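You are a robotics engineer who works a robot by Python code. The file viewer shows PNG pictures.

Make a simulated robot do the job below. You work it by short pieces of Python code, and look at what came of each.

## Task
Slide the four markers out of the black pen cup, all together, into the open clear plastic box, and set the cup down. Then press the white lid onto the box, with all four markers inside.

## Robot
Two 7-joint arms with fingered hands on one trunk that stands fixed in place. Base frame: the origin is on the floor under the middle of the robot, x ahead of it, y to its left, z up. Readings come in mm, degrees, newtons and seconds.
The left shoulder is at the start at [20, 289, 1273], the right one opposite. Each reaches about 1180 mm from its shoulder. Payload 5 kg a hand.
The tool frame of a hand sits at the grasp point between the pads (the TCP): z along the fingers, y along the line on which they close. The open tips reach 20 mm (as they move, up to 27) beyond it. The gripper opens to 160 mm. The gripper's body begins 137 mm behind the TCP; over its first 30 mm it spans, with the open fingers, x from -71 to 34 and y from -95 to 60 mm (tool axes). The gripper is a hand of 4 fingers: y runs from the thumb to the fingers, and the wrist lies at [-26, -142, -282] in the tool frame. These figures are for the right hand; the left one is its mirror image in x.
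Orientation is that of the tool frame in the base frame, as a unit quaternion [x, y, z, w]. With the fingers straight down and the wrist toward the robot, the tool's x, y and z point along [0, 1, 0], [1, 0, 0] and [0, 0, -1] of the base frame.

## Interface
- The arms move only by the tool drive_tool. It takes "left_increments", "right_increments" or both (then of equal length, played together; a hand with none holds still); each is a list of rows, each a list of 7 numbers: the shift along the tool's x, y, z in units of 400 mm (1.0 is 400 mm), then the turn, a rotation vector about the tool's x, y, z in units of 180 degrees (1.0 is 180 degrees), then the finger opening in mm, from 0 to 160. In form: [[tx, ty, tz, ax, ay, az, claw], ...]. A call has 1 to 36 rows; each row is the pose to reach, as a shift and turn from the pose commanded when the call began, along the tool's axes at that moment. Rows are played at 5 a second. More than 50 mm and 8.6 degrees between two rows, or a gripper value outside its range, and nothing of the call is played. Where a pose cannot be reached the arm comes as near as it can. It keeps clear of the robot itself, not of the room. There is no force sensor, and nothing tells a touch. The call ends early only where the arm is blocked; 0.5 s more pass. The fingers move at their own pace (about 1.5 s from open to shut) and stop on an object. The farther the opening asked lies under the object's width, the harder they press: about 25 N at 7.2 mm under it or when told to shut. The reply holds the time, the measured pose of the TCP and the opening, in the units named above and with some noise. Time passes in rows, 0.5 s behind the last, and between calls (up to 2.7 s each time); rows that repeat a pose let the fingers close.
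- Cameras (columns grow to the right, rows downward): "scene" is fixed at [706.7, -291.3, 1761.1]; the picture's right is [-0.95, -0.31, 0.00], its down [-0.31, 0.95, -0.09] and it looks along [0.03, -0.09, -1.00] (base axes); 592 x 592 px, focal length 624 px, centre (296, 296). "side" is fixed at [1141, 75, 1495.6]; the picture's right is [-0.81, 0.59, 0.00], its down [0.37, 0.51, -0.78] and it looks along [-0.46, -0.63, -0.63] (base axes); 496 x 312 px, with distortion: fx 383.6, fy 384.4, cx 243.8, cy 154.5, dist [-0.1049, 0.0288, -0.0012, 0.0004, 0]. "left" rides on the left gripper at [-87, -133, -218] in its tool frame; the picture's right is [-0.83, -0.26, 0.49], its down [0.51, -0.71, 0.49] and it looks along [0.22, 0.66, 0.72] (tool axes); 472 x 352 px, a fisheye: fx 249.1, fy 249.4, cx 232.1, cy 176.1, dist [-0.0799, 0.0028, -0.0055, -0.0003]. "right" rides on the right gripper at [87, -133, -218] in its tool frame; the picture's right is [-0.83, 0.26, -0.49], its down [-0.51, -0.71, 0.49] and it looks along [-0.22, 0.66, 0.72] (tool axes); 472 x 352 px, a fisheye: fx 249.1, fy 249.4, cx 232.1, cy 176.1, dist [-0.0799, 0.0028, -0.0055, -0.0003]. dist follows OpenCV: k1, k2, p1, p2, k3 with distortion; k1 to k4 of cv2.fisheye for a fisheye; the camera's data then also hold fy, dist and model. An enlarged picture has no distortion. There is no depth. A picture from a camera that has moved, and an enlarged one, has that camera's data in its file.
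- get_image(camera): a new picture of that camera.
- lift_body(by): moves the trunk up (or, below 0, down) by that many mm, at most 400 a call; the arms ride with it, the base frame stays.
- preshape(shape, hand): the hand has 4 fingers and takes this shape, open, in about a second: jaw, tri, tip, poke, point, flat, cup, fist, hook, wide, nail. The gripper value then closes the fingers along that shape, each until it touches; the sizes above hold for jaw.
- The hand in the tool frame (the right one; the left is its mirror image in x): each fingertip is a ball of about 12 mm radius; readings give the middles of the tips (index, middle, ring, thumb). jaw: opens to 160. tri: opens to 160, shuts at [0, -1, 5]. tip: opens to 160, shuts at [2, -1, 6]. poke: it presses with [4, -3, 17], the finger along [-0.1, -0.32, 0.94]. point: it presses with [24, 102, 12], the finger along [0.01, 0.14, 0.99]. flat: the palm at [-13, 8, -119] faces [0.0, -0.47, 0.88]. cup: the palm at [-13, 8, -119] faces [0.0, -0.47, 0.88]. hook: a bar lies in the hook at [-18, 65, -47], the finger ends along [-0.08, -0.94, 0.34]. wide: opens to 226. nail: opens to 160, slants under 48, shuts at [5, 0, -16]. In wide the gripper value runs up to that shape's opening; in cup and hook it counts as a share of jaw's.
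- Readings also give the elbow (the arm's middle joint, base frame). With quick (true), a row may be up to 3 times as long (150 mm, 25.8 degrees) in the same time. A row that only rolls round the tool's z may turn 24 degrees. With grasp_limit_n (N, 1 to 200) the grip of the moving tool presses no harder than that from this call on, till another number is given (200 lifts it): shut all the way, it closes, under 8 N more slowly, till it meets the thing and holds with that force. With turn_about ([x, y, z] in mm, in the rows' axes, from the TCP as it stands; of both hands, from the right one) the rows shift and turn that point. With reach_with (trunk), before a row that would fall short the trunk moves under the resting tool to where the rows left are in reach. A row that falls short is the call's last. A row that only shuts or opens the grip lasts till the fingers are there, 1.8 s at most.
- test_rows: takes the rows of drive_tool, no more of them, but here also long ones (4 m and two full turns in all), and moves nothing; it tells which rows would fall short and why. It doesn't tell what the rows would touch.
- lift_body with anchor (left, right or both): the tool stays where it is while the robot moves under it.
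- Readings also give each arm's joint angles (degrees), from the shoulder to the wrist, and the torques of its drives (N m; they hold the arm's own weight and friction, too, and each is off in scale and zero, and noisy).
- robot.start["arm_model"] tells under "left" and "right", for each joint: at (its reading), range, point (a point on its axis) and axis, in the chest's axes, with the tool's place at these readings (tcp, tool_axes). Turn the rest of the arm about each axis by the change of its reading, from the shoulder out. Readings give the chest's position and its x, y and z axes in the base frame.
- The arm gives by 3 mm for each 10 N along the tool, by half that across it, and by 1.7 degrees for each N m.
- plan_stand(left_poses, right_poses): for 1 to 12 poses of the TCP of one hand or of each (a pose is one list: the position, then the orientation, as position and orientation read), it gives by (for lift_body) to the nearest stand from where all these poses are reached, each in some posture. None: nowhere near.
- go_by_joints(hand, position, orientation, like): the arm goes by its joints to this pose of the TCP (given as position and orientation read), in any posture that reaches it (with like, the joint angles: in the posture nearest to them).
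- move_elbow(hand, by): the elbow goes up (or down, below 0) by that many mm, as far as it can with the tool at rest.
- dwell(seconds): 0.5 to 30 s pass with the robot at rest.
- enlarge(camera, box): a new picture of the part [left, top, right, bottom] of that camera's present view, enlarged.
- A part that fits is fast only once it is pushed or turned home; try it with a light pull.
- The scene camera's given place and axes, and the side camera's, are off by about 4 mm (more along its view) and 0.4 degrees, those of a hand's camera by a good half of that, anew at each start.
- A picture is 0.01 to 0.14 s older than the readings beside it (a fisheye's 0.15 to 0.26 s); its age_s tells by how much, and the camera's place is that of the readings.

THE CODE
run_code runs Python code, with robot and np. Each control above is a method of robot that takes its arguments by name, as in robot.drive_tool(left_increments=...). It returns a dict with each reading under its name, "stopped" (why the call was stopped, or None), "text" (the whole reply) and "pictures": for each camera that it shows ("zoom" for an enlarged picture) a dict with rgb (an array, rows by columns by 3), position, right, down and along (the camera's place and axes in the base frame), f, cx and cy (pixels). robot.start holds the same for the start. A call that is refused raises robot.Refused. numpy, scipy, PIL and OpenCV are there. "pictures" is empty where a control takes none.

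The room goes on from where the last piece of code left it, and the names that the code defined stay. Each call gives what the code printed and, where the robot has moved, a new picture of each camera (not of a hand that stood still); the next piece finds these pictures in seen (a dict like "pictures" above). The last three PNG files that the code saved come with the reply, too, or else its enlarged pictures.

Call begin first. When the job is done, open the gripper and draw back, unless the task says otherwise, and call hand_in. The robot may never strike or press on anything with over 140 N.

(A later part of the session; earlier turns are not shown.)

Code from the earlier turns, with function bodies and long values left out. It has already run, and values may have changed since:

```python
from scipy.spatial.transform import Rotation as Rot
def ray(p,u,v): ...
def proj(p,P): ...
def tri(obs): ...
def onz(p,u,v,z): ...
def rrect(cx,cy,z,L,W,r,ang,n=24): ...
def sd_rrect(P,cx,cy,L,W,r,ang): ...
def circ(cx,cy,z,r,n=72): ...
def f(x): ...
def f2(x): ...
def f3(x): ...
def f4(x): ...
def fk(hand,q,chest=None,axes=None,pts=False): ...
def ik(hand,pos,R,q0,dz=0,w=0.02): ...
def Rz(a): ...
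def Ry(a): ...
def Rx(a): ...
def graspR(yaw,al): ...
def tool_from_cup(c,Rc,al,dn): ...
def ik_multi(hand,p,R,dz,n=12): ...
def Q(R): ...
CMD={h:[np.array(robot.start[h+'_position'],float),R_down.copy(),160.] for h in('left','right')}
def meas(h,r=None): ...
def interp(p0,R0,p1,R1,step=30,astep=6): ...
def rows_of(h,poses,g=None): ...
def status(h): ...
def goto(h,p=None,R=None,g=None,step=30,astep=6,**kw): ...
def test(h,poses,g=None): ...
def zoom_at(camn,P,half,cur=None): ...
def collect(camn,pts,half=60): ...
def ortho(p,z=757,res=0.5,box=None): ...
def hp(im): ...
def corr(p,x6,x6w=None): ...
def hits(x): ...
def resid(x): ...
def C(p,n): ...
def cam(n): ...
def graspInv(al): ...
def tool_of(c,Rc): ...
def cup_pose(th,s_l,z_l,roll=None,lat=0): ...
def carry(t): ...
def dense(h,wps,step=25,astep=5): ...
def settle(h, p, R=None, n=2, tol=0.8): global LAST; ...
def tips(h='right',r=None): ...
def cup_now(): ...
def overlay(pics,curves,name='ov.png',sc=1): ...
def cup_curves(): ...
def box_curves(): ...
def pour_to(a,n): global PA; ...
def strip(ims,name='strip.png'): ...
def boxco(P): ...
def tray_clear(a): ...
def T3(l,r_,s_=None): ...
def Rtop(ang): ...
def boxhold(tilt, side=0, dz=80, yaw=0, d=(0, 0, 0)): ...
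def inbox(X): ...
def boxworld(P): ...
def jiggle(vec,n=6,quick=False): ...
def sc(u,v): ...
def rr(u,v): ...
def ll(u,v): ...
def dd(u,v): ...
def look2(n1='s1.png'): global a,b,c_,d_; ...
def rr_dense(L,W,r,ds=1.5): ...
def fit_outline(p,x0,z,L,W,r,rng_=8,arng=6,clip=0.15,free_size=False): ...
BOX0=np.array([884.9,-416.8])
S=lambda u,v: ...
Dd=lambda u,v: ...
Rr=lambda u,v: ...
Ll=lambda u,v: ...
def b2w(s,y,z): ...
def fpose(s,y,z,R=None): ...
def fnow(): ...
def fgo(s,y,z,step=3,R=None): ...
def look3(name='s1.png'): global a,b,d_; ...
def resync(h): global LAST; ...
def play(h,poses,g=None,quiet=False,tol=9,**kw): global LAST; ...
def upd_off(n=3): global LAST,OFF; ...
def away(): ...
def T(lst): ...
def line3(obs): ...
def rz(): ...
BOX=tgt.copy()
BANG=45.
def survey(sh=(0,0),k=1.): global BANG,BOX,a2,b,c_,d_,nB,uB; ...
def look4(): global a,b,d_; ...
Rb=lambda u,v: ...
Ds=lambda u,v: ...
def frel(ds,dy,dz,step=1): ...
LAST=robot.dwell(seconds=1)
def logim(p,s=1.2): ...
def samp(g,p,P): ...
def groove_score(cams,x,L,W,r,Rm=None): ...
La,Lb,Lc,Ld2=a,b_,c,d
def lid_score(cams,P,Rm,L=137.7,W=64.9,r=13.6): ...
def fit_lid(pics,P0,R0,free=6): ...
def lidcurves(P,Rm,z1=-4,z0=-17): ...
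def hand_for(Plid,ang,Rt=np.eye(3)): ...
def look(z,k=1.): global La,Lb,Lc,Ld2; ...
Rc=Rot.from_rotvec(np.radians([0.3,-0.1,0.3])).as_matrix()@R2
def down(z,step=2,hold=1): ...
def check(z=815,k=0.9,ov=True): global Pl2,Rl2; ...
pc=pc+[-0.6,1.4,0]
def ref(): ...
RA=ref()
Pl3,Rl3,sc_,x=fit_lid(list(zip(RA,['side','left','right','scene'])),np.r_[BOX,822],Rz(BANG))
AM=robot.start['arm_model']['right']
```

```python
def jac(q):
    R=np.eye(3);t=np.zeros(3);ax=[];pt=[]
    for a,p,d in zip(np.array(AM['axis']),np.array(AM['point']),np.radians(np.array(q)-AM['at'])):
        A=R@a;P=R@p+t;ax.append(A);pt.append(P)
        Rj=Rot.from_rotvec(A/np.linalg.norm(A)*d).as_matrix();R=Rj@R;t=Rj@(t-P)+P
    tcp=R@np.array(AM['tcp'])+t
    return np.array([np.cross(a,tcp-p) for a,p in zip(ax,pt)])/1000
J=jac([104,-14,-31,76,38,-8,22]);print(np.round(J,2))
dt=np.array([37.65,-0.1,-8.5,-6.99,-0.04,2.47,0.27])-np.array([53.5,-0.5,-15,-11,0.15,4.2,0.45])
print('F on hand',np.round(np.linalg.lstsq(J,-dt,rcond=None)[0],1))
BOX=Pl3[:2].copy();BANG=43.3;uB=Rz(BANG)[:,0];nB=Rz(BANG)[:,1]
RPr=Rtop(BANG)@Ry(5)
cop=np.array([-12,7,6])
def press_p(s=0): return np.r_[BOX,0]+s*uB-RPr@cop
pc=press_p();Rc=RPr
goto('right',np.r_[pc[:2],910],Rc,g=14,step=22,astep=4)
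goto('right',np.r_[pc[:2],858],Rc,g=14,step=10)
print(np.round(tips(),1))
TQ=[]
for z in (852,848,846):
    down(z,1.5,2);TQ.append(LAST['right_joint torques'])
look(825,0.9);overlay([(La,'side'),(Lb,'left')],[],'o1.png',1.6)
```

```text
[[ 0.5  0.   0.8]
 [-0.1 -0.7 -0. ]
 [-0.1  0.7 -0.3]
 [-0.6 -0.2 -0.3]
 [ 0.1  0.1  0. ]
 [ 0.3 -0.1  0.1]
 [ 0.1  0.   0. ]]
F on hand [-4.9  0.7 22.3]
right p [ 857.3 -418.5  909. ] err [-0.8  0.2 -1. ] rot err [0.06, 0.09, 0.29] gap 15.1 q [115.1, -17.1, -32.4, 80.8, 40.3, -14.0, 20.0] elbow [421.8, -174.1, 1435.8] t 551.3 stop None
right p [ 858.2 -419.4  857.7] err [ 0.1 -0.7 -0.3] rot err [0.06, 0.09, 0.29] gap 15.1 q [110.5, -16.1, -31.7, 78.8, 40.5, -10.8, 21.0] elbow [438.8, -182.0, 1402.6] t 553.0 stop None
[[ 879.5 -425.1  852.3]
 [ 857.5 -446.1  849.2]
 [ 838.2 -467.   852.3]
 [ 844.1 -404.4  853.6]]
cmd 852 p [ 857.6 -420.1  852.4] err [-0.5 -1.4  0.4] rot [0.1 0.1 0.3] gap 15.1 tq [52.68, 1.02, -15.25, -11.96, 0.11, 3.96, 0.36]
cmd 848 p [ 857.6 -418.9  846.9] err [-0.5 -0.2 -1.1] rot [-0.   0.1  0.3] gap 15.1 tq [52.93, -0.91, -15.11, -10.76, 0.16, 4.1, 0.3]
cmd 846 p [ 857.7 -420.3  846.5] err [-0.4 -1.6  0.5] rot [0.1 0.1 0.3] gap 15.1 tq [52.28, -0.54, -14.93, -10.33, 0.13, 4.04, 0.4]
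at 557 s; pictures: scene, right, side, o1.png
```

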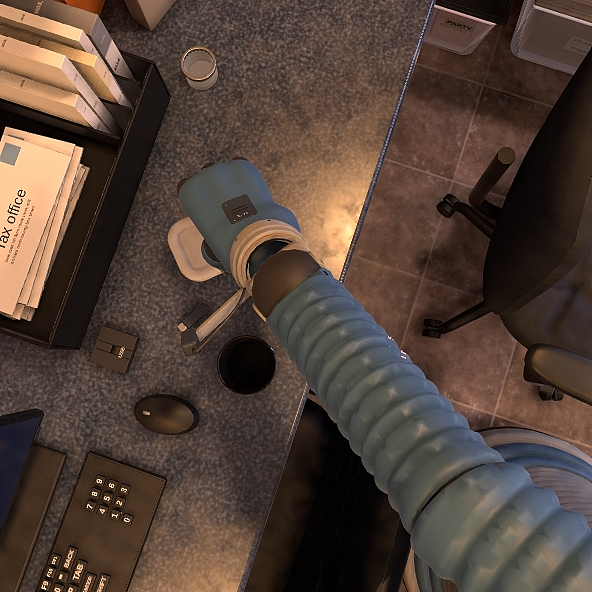

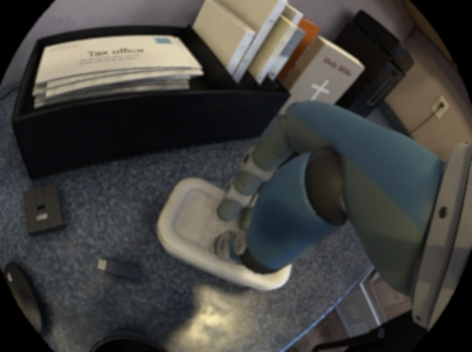

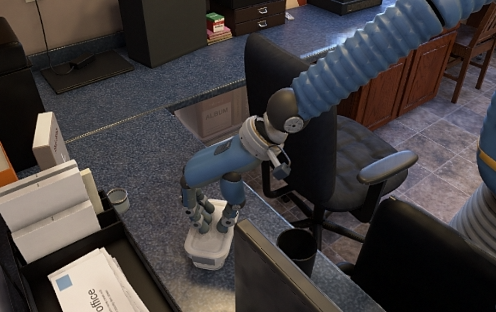

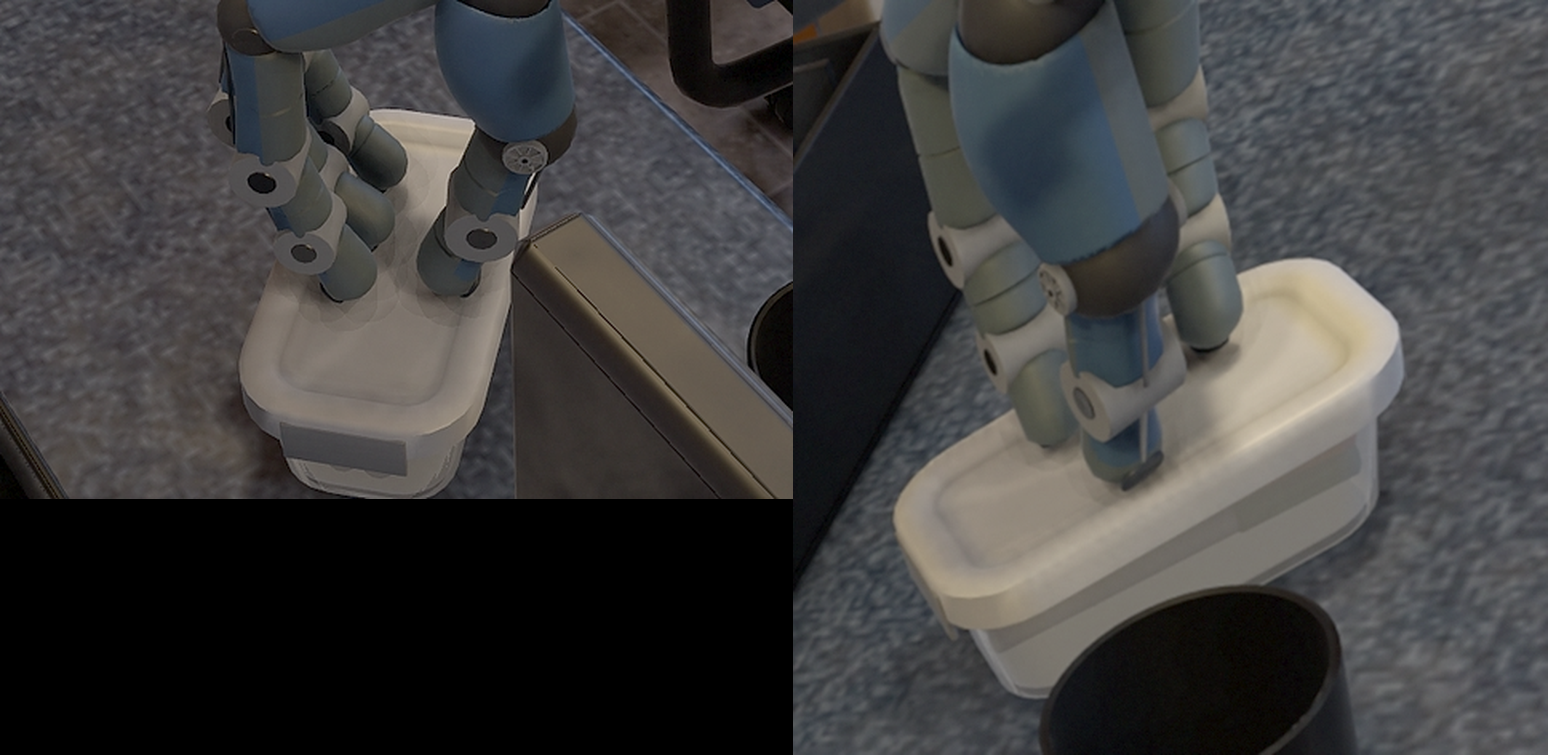

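```python
T0=np.mean(TQ,0)
def pstep(z,step=1.5,hold=2):
    ps=interp(CMD['right'][0],CMD['right'][1],np.r_[pc[:2],z],Rc,step,2)
    rows=rows_of('right',ps+ps[-1:]*hold,None)
    global LAST
    LAST=robot.drive_tool(right_increments=rows)
    CMD['right']=[np.array(ps[-1][0],float),ps[-1][1].copy(),rows[-1][6]]
    p,R=meas('right');F=np.linalg.lstsq(jac(LAST['right_joint angles']),-(np.array(LAST['right_joint torques'])-T0),rcond=None)[0]
    print('cmd',z,'err',np.round(p-CMD['right'][0],1),'z',round(p[2],1),'F',np.round(F,0),'tips z',np.round(tips()[:,2],1),'gap',LAST['right_finger_gap'],'rot',np.round(np.degrees(Rot.from_matrix(R@Rc.T).as_rotvec()),1),LAST['stopped'])
    if LAST['stopped'] or 'short' in LAST['text']: print(LAST['text']);return None
    return F[2],p[2]-z
for z in np.arange(843,808,-3.):
    r=pstep(z)
    if r is None or r[0]>48 or r[1]>27: break
look(815,0.9);overlay([(La,'side'),(Lb,'left')],[],'o1.png',1.6)
```

```text
cmd 843.0 err [ 1.3 -2.   2.4] z 845.4 F [ 0. -1.  4.] tips z [840.1 837.7 840.3 841.2] gap 14.9 rot [-0.3 -0.   0.3] None
cmd 840.0 err [ 1.6 -2.3  5.2] z 845.2 F [-3. -2. 10.] tips z [840.  837.6 840.2 840.9] gap 14.4 rot [-0.5 -0.1  0.3] None
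cmd 837.0 err [ 1.6 -1.8  7.9] z 844.9 F [-4. -1. 14.] tips z [839.6 837.3 840.  839.5] gap 12.7 rot [-0.5 -0.   0.2] None
cmd 834.0 err [ 1.  -2.2  9.9] z 843.9 F [-3.  1. 17.] tips z [838.7 836.4 839.2 838.9] gap 14.3 rot [-0.8  0.   0.3] None
cmd 831.0 err [ 1.  -2.2 12.9] z 843.9 F [-5.  3. 25.] tips z [838.6 836.4 839.3 838.8] gap 14.1 rot [-0.7  0.3  0. ] None
cmd 828.0 err [ 1.5 -2.6 15.6] z 843.6 F [-8.  3. 30.] tips z [838.3 837.2 838.9 839.7] gap 15.4 rot [-0.7  0.2 -0.1] None
cmd 825.0 err [ 2.7 -1.8 19.3] z 844.3 F [-8.  4. 35.] tips z [839.  837.4 839.5 839. ] gap 13.7 rot [-0.6  0.1 -0.2] None
cmd 822.0 err [ 2.8 -2.3 22.3] z 844.3 F [-13.   5.  42.] tips z [839.  837.4 839.5 839.1] gap 13.1 rot [-0.6  0.2 -0.3] None
cmd 819.0 err [ 3.6 -1.8 25.8] z 844.8 F [-10.   5.  44.] tips z [839.5 837.4 840.4 841. ] gap 15.6 rot [-1.   0.1 -0.2] None
cmd 816.0 err [ 3.3 -2.  29.2] z 845.2 F [-12.   4.  51.] tips z [839.9 837.5 840.3 840.4] gap 12.2 rot [-0.4  0.1 -0.2] None
at 569 s; pictures: scene, right, side, o1.png
```

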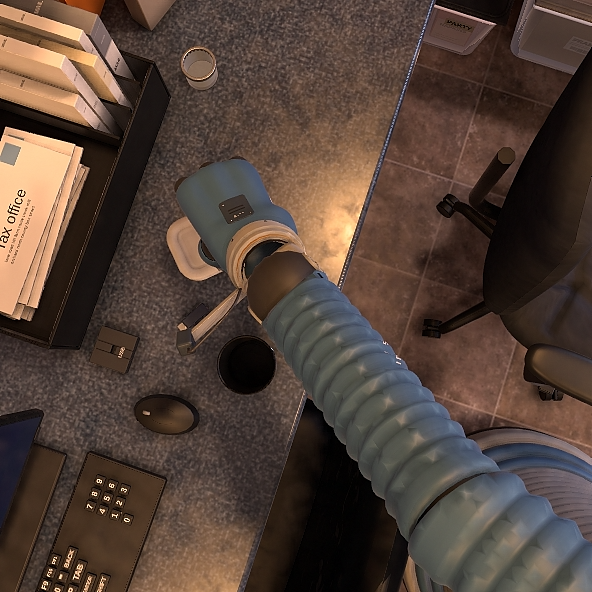

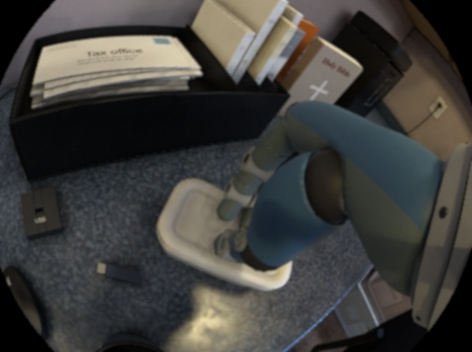

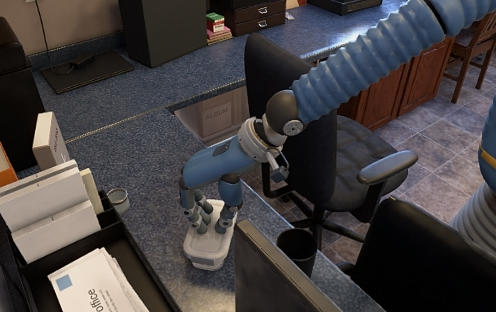

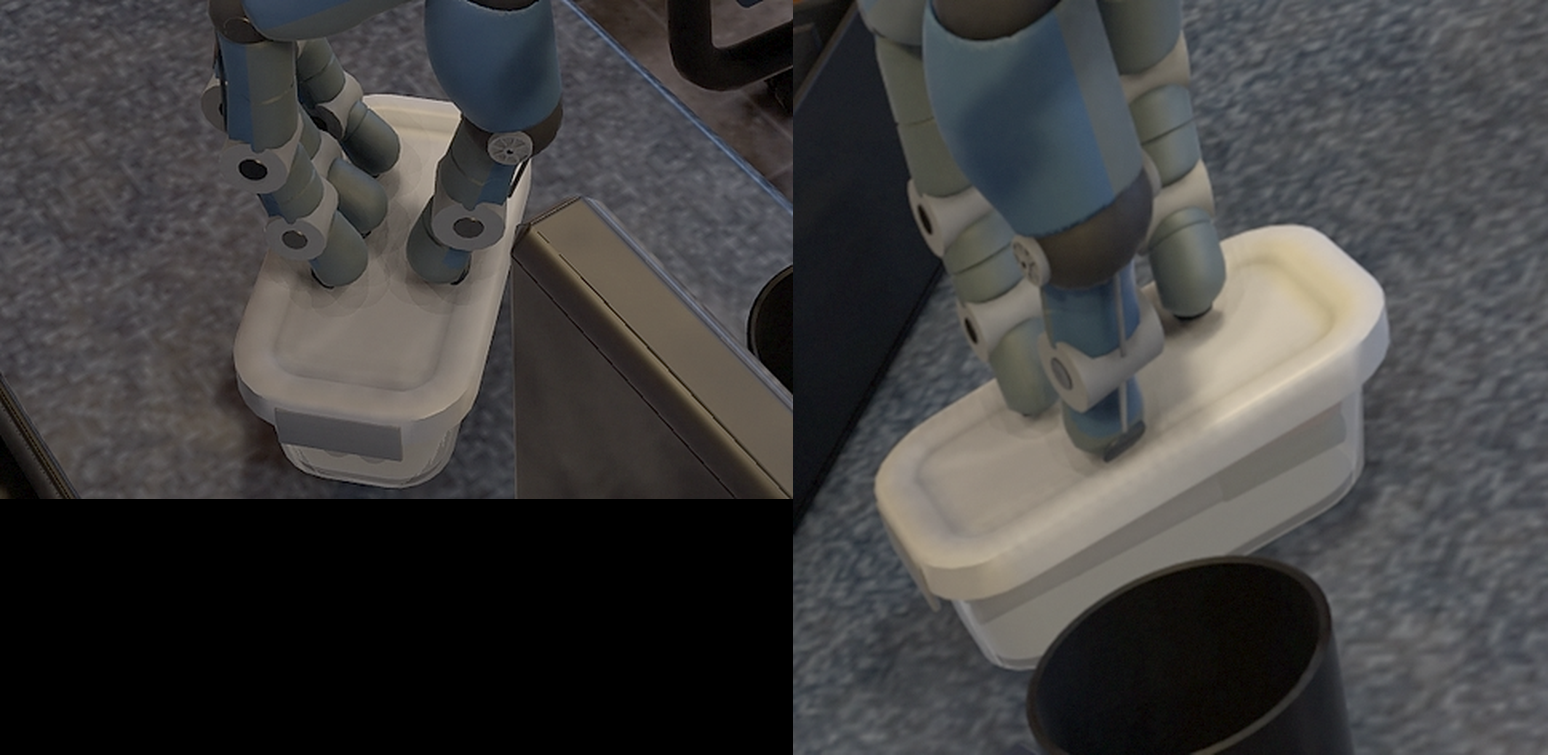

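```python
pstep(848,3,1)
goto('right',np.r_[pc[:2],890],Rc,step=10)
goto('right',[790,-560,960],Rtop(70),g=130,step=22,astep=4)
robot.dwell(seconds=1)
RB=ref()
Pl4,Rl4,sc_,x=fit_lid(list(zip(RB,['side','left','right','scene'])),np.r_[BOX,822],Rz(BANG));print(np.round(Pl4,1),np.round(np.degrees(Rot.from_matrix(Rz(BANG).T@Rl4).as_rotvec()),1),sc_)
overlay([(RA[0],'side'),(RB[0],'side')],[],'o1.png',2)
overlay([(RA[1],'left'),(RB[1],'left')],[],'o2.png',2)
```

```text
cmd 848 err [-0.3 -2.8  0.1] z 848.1 F [ 2. -1.  1.] tips z [842.9 836.5 842.9 843.3] gap 12.0 rot [-0.3 -0.2  0.1] None
right p [ 856.9 -419.8  889.9] err [-1.2 -1.1 -0.1] rot err [0.01, -0.05, 0.02] gap 13.1 q [113.4, -16.6, -31.9, 80.1, 39.4, -12.6, 21.5] elbow [430.0, -179.2, 1420.2] t 573.3 stop None
right p [ 789.6 -559.8  960.1] err [-0.4  0.2  0.1] rot err [0.28, 0.2, -0.04] gap 131.3 q [131.7, 16.9, -14.0, 88.4, 13.6, -4.0, -15.1] elbow [360.0, -426.9, 1537.5] t 576.3 stop None
[ 857.1 -435.1  823.4] [ 0.1 -0.   3.5] 0.05028056353330612
at 577 s; pictures: scene, right, side, o1.png, o2.png
```

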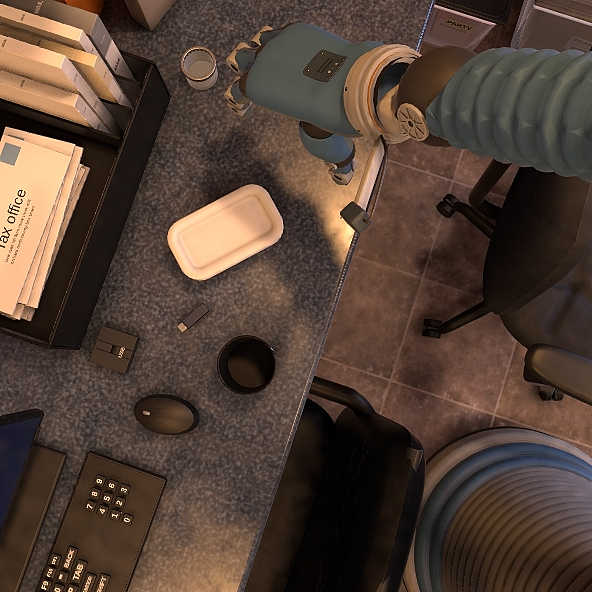

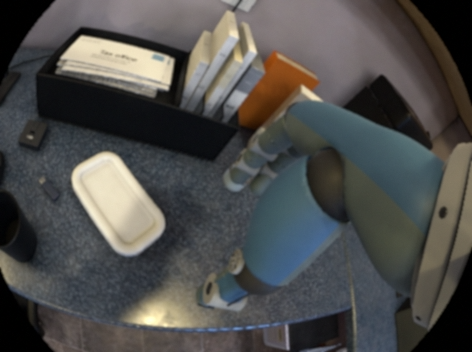

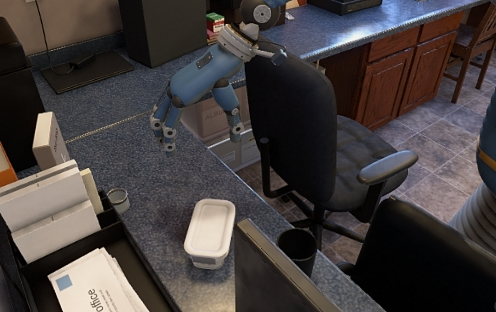

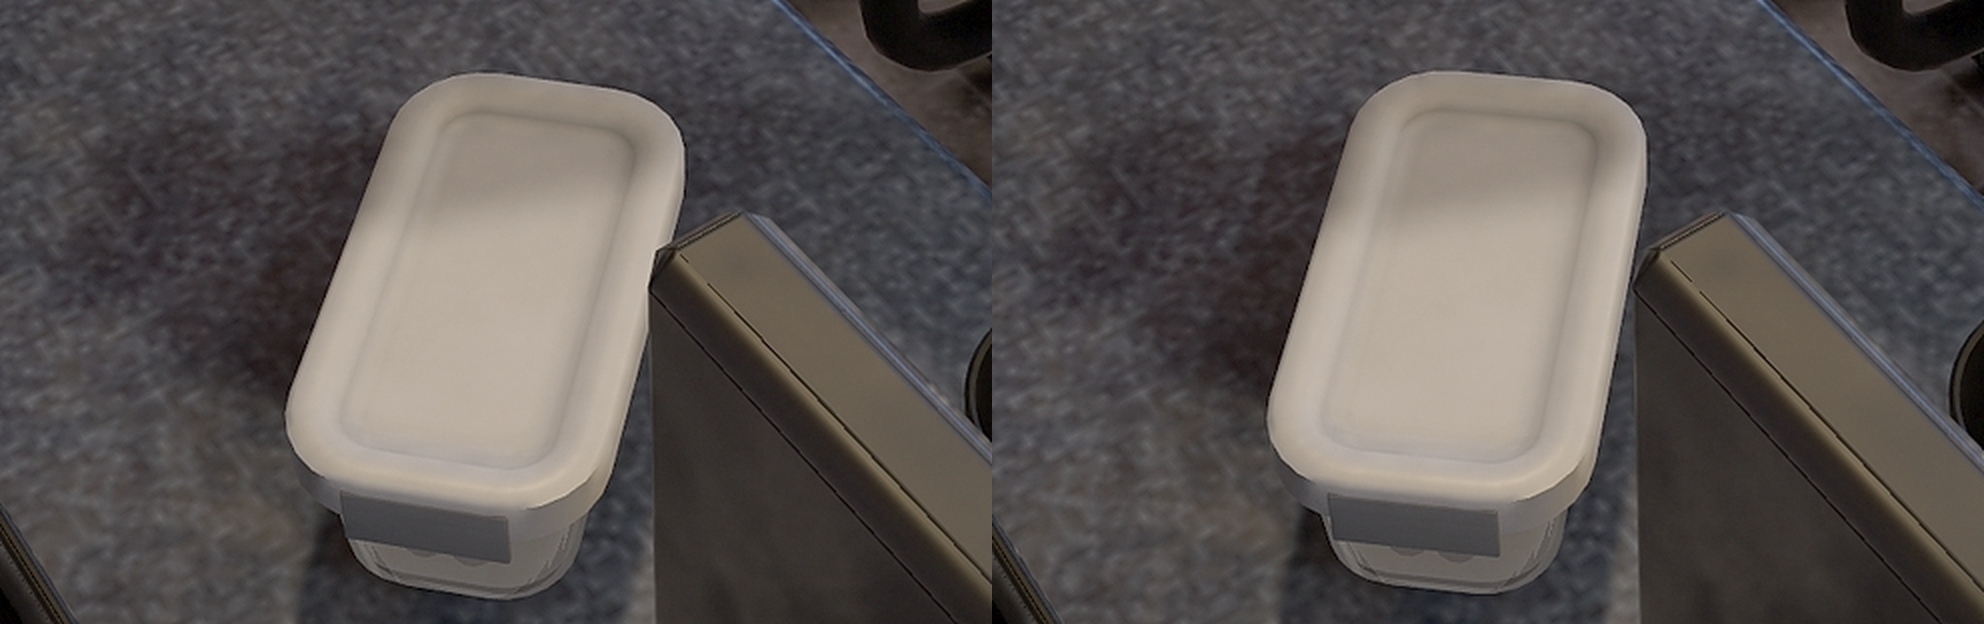

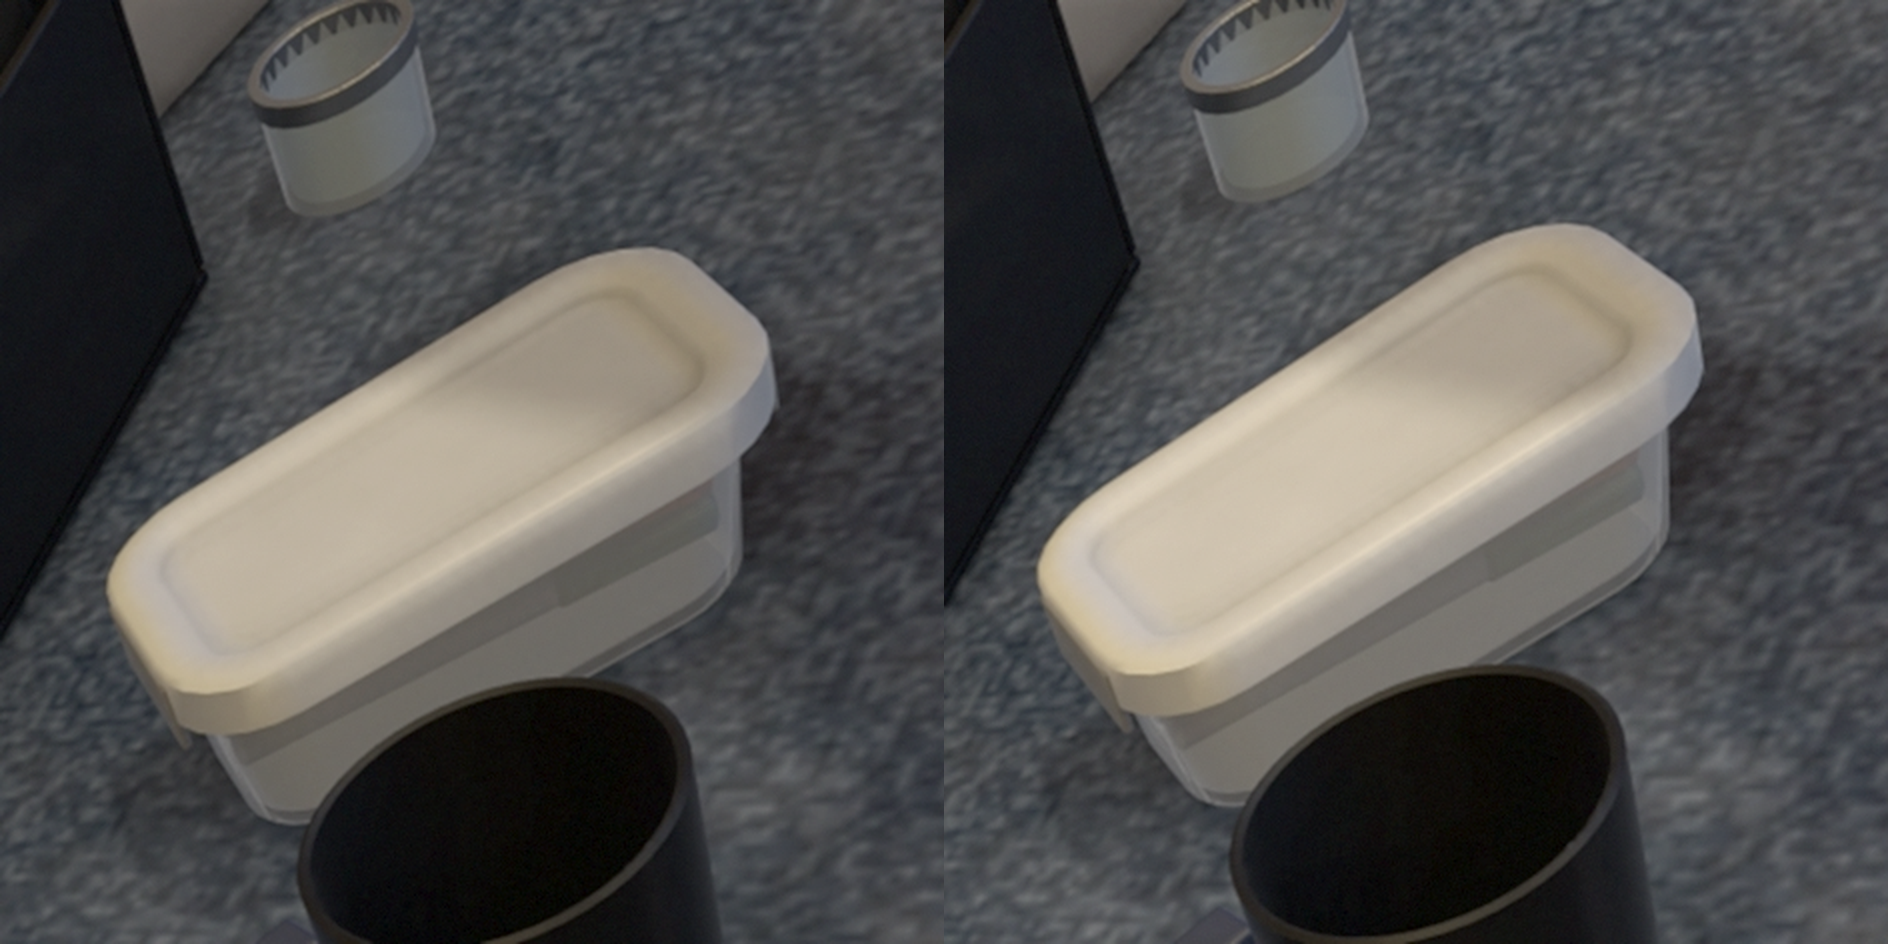

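```python
BOX=Pl4[:2].copy();BANG=46.8;uB=Rz(BANG)[:,0];nB=Rz(BANG)[:,1]
Rc=Rtop(BANG)@Ry(5)
pc=np.r_[BOX,0]+8*uB-0.8*nB
goto('right',np.r_[pc[:2],885],Rc,g=128,step=22,astep=4)
goto('right',np.r_[pc[:2],835],Rc,step=10,quiet=True)
down(825,3,2)
e=meas('right')[0]-CMD['right'][0];pc[:2]-=0.7*e[:2]
down(824,3,2)
for g in (110,102,97,93,88,80):
    play('right',[(CMD['right'][0],Rc)]*2,g,quiet=True,grasp_limit_n=14)
    print(g,LAST['right_finger_gap'],np.round(tips()[:,2],1))
P=[*BOX,795]
A0=[zoom_at('side',P,42),zoom_at('left',P,30)]
TQ=[]
for z in (826,829,832,835):
    down(z,1.5,2)
A1=[zoom_at('side',P,42),zoom_at('left',P,30)]
overlay([(A0[0],'side'),(A1[0],'side')],[],'o1.png',2)
overlay([(A0[1],'left'),(A1[1],'left')],[],'o2.png',2)
```

```text
right p [ 863.4 -429.4  884.4] err [ 0.3  0.4 -0.6] rot err [0.15, 0.44, -0.07] gap 128.0 q [114.0, -12.4, -28.6, 78.9, 36.6, -10.6, 17.4] elbow [435.9, -209.4, 1427.8] t 580.3 stop None
cmd 825 p [ 862.4 -429.9  824.6] err [-0.7 -0.1 -0.4] rot [ 0.1  0.3 -0.1] gap 128.0 tq [53.05, -0.55, -13.7, -11.47, 0.17, 4.31, 0.37]
cmd 824 p [ 864.1 -431.1  823.9] err [ 0.4 -1.4 -0.1] rot [ 0.1  0.4 -0.1] gap 128.0 tq [53.39, -0.96, -13.16, -11.07, 0.2, 4.31, 0.41]
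110 109.8 [817.8 816.3 819.6 819.3]
102 100.5 [818.4 816.1 819.4 819.3]
97 96.3 [818.9 816.3 819.2 820.5]
93 94.0 [818.4 816.  819.  820. ]
88 92.4 [818.5 815.9 819.4 819. ]
80 92.4 [818.6 816.  819.5 819.1]
cmd 826 p [ 862.7 -429.9  824.3] err [-1.  -0.2 -1.7] rot [ 0.1  0.4 -0.1] gap 92.4 tq [55.1, -1.17, -13.41, -12.62, 0.12, 4.42, 0.5]
cmd 829 p [ 863.5 -430.8  826.4] err [-0.2 -1.1 -2.6] rot [ 0.1  0.4 -0.1] gap 92.4 tq [53.94, -0.51, -13.69, -12.94, 0.29, 4.28, 0.39]
cmd 832 p [ 862.4 -431.1  830.1] err [-1.3 -1.4 -1.9] rot [ 0.1  0.4 -0.1] gap 92.5 tq [55.39, -0.12, -13.97, -12.45, 0.18, 4.31, 0.36]
cmd 835 p [ 863.4 -430.4  833.7] err [-0.3 -0.7 -1.3] rot [ 0.1  0.3 -0.1] gap 92.5 tq [54.19, -0.15, -14.65, -12.65, 0.18, 4.38, 0.37]
at 593 s; pictures: scene, right, side, o1.png, o2.png
```

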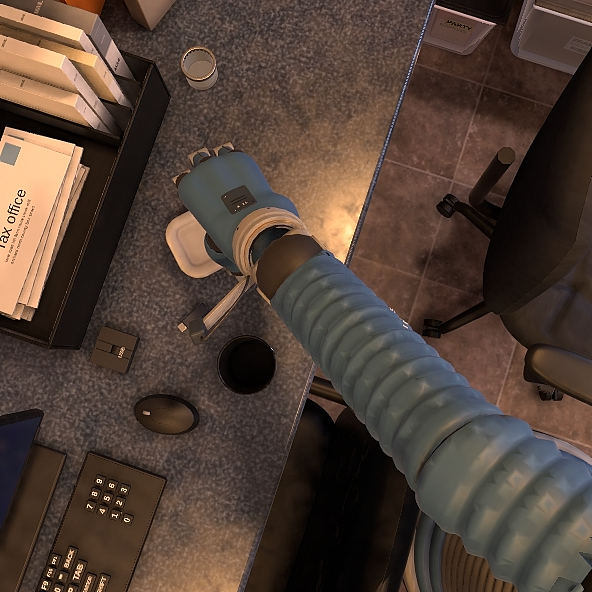

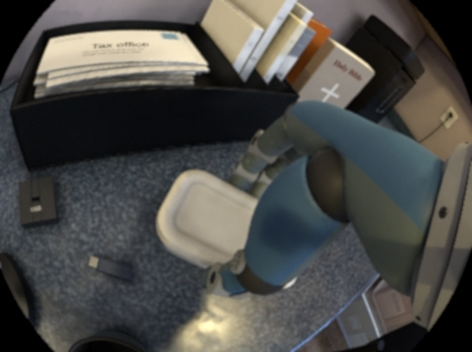

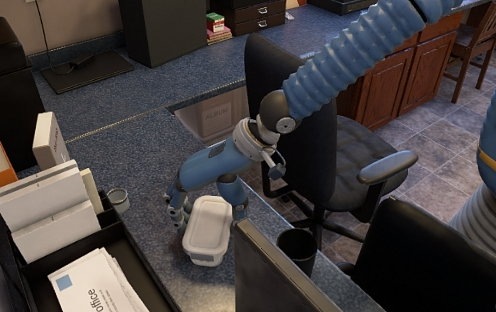

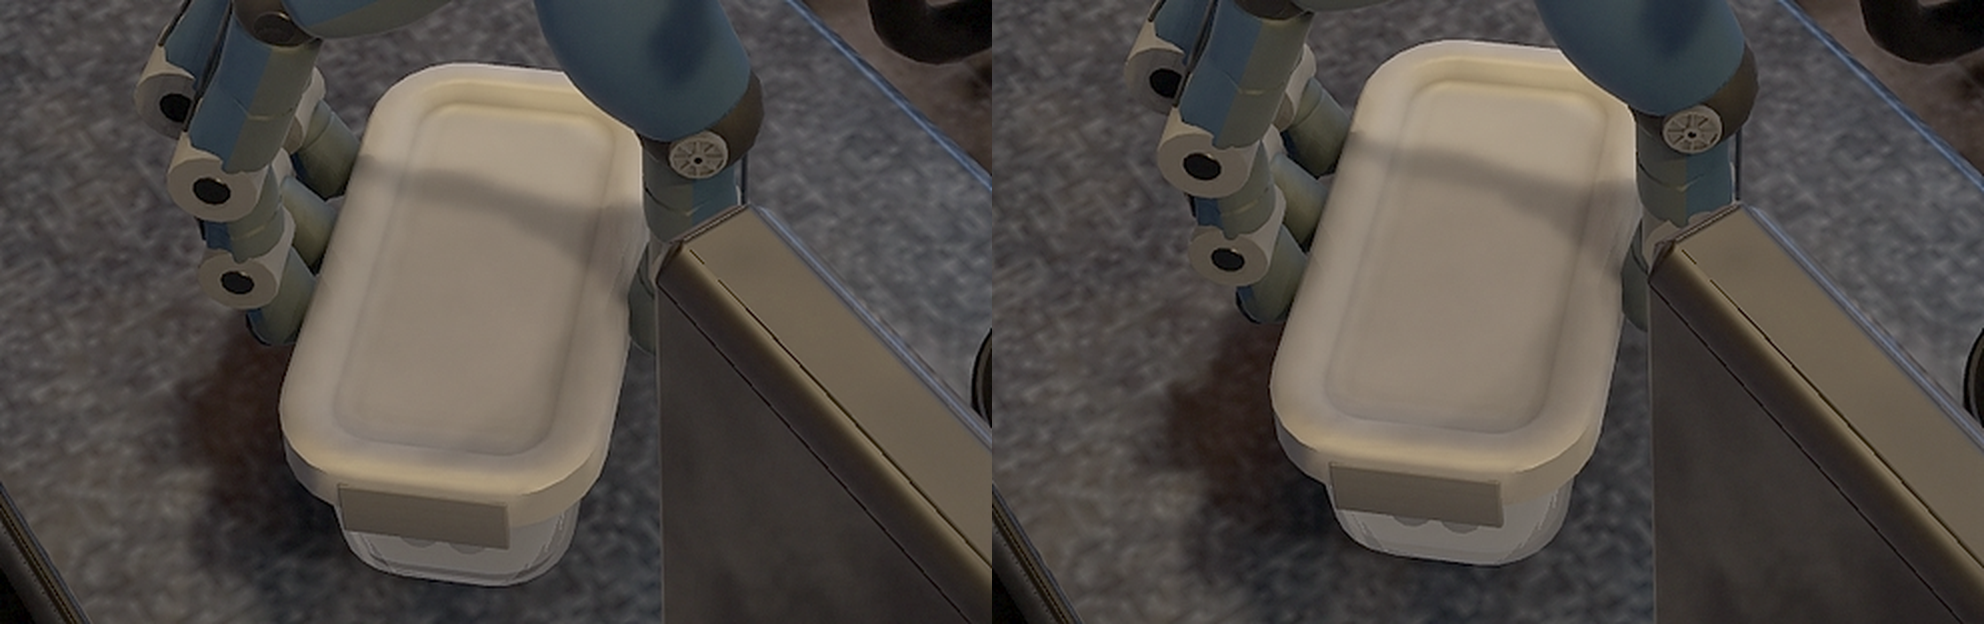

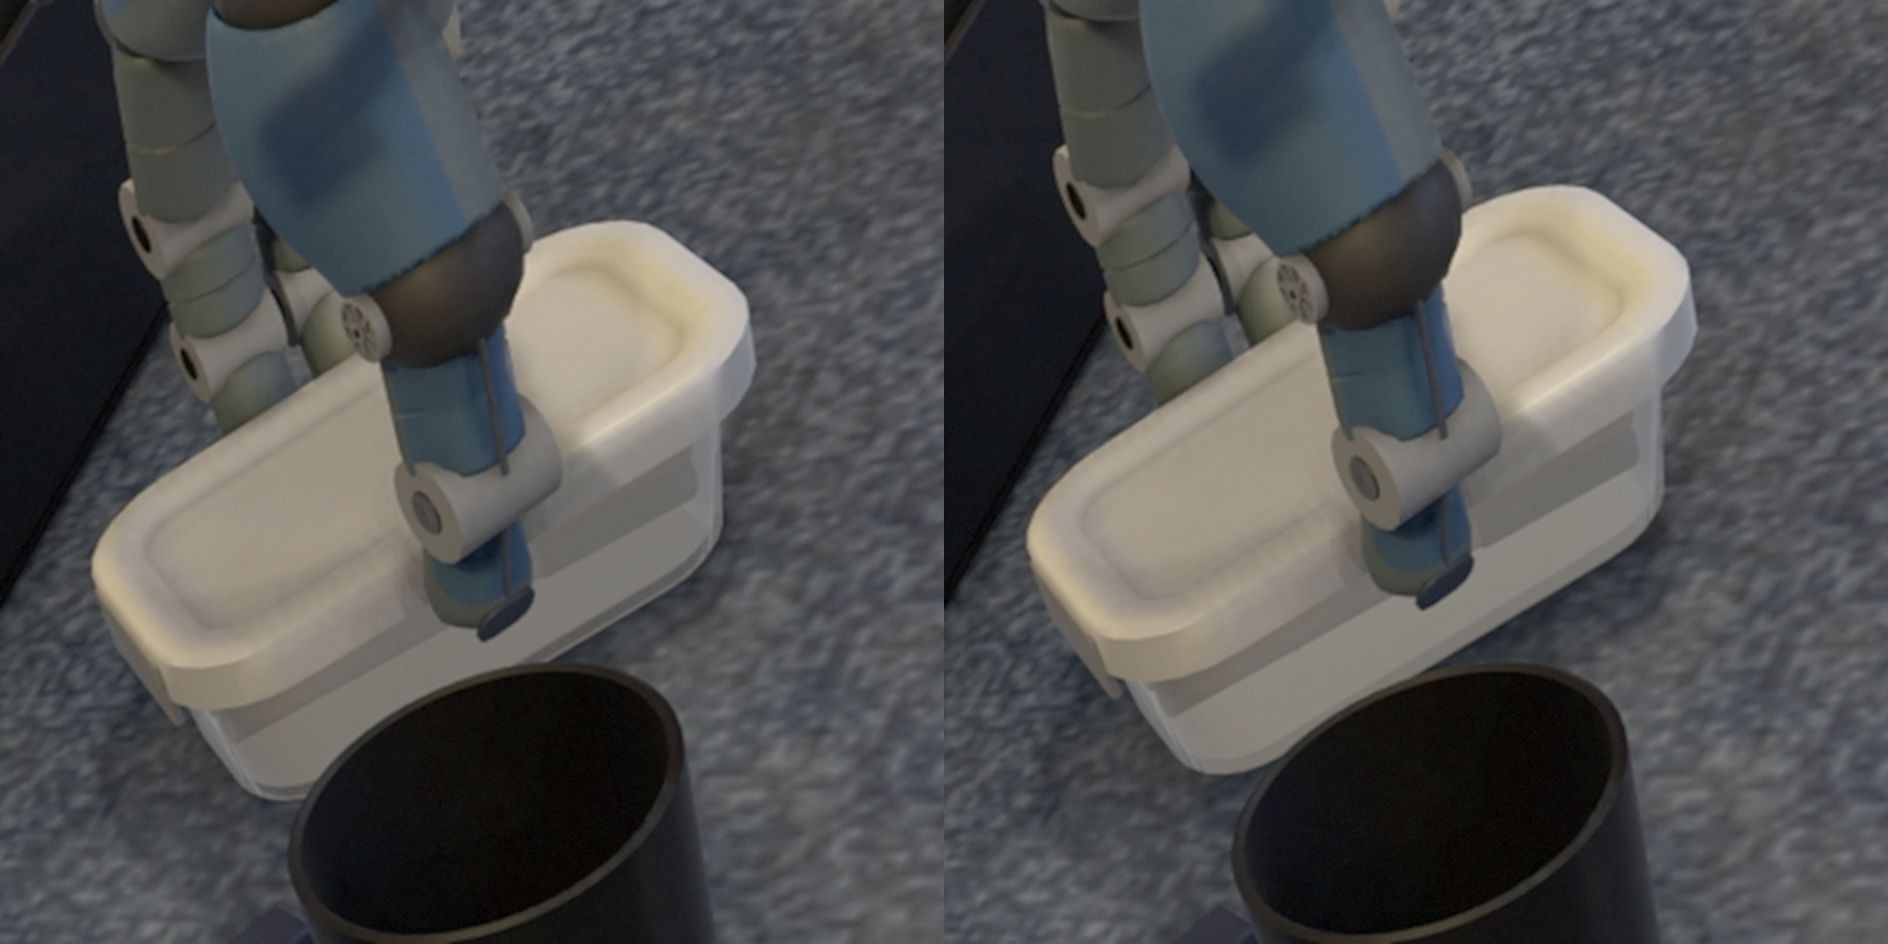

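```python
ang1=30.0
u1=Rz(ang1)[:,0];n1=Rz(ang1)[:,1]
off=Rz(ang1-BANG)@(pc-np.r_[BOX,0])
tgt=np.r_[BOX0,0]+np.array([-2,-1,0])+off
R1=Rtop(ang1)@Ry(5)
ps=interp(CMD['right'][0],CMD['right'][1],np.r_[tgt[:2],835],R1,3,1.3)
r=test('right',ps);print(r['text'][:120])
assert 'every row' in r['text']
play('right',ps+ps[-1:])
pc=tgt;Rc=R1
for z in (829,826,824,822.5):
    down(z,1.5,2)
BOX=BOX0+np.array([-2,-1]);BANG=ang1
P=[*BOX,795]
A2=[zoom_at('side',P,42),zoom_at('left',P,30)]
overlay([(A2[0],'side'),(A2[1],'left')],[],'o1.png',2)
```

```text
every row is in reach
right fingertips at the last pose, as now bent (base frame): [[930.0, -460.0, 830.0], [904.0, -475.0, 827.0], [878.0, -489.0, 830.0], [861.0, -364.0, 830.0]]
every row is in reach
right fingertips at the last pose, as now bent (base frame): [[930.0, -460.0, 830.0], [904.0, -475
right p [ 890.1 -414.9  834.1] err [-0.6 -0.3 -0.9] rot err [-0.01, -0.11, 0.16] gap 92.5 q [97.4, -22.9, -50.8, 65.5, 40.9, -27.2, 47.1] elbow [440.9, -140.2, 1309.8] t 595.8 stop None
cmd 829 p [ 891.4 -414.9  828.5] err [ 0.7 -0.3 -0.5] rot [ 0.  -0.2  0.3] gap 92.5 tq [55.2, 0.36, -21.23, -7.74, -0.69, 3.68, 0.56]
cmd 826 p [ 890.  -415.3  825.9] err [-0.7 -0.7 -0.1] rot [-0.  -0.1  0.2] gap 92.5 tq [57.03, -0.11, -20.18, -6.67, -0.66, 3.71, 0.5]
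cmd 824 p [ 890.4 -414.9  823.6] err [-0.3 -0.3 -0.4] rot [-0.1 -0.1  0. ] gap 92.5 tq [54.08, 0.79, -20.17, -7.97, -0.75, 3.21, 0.42]
cmd 822.5 p [ 890.5 -415.1  823.3] err [-0.2 -0.5  0.8] rot [-0.   0.   0.1] gap 92.5 tq [51.49, 1.25, -19.33, -6.31, -0.79, 2.97, 0.33]
at 600 s; pictures: scene, right, side, o1.png
```

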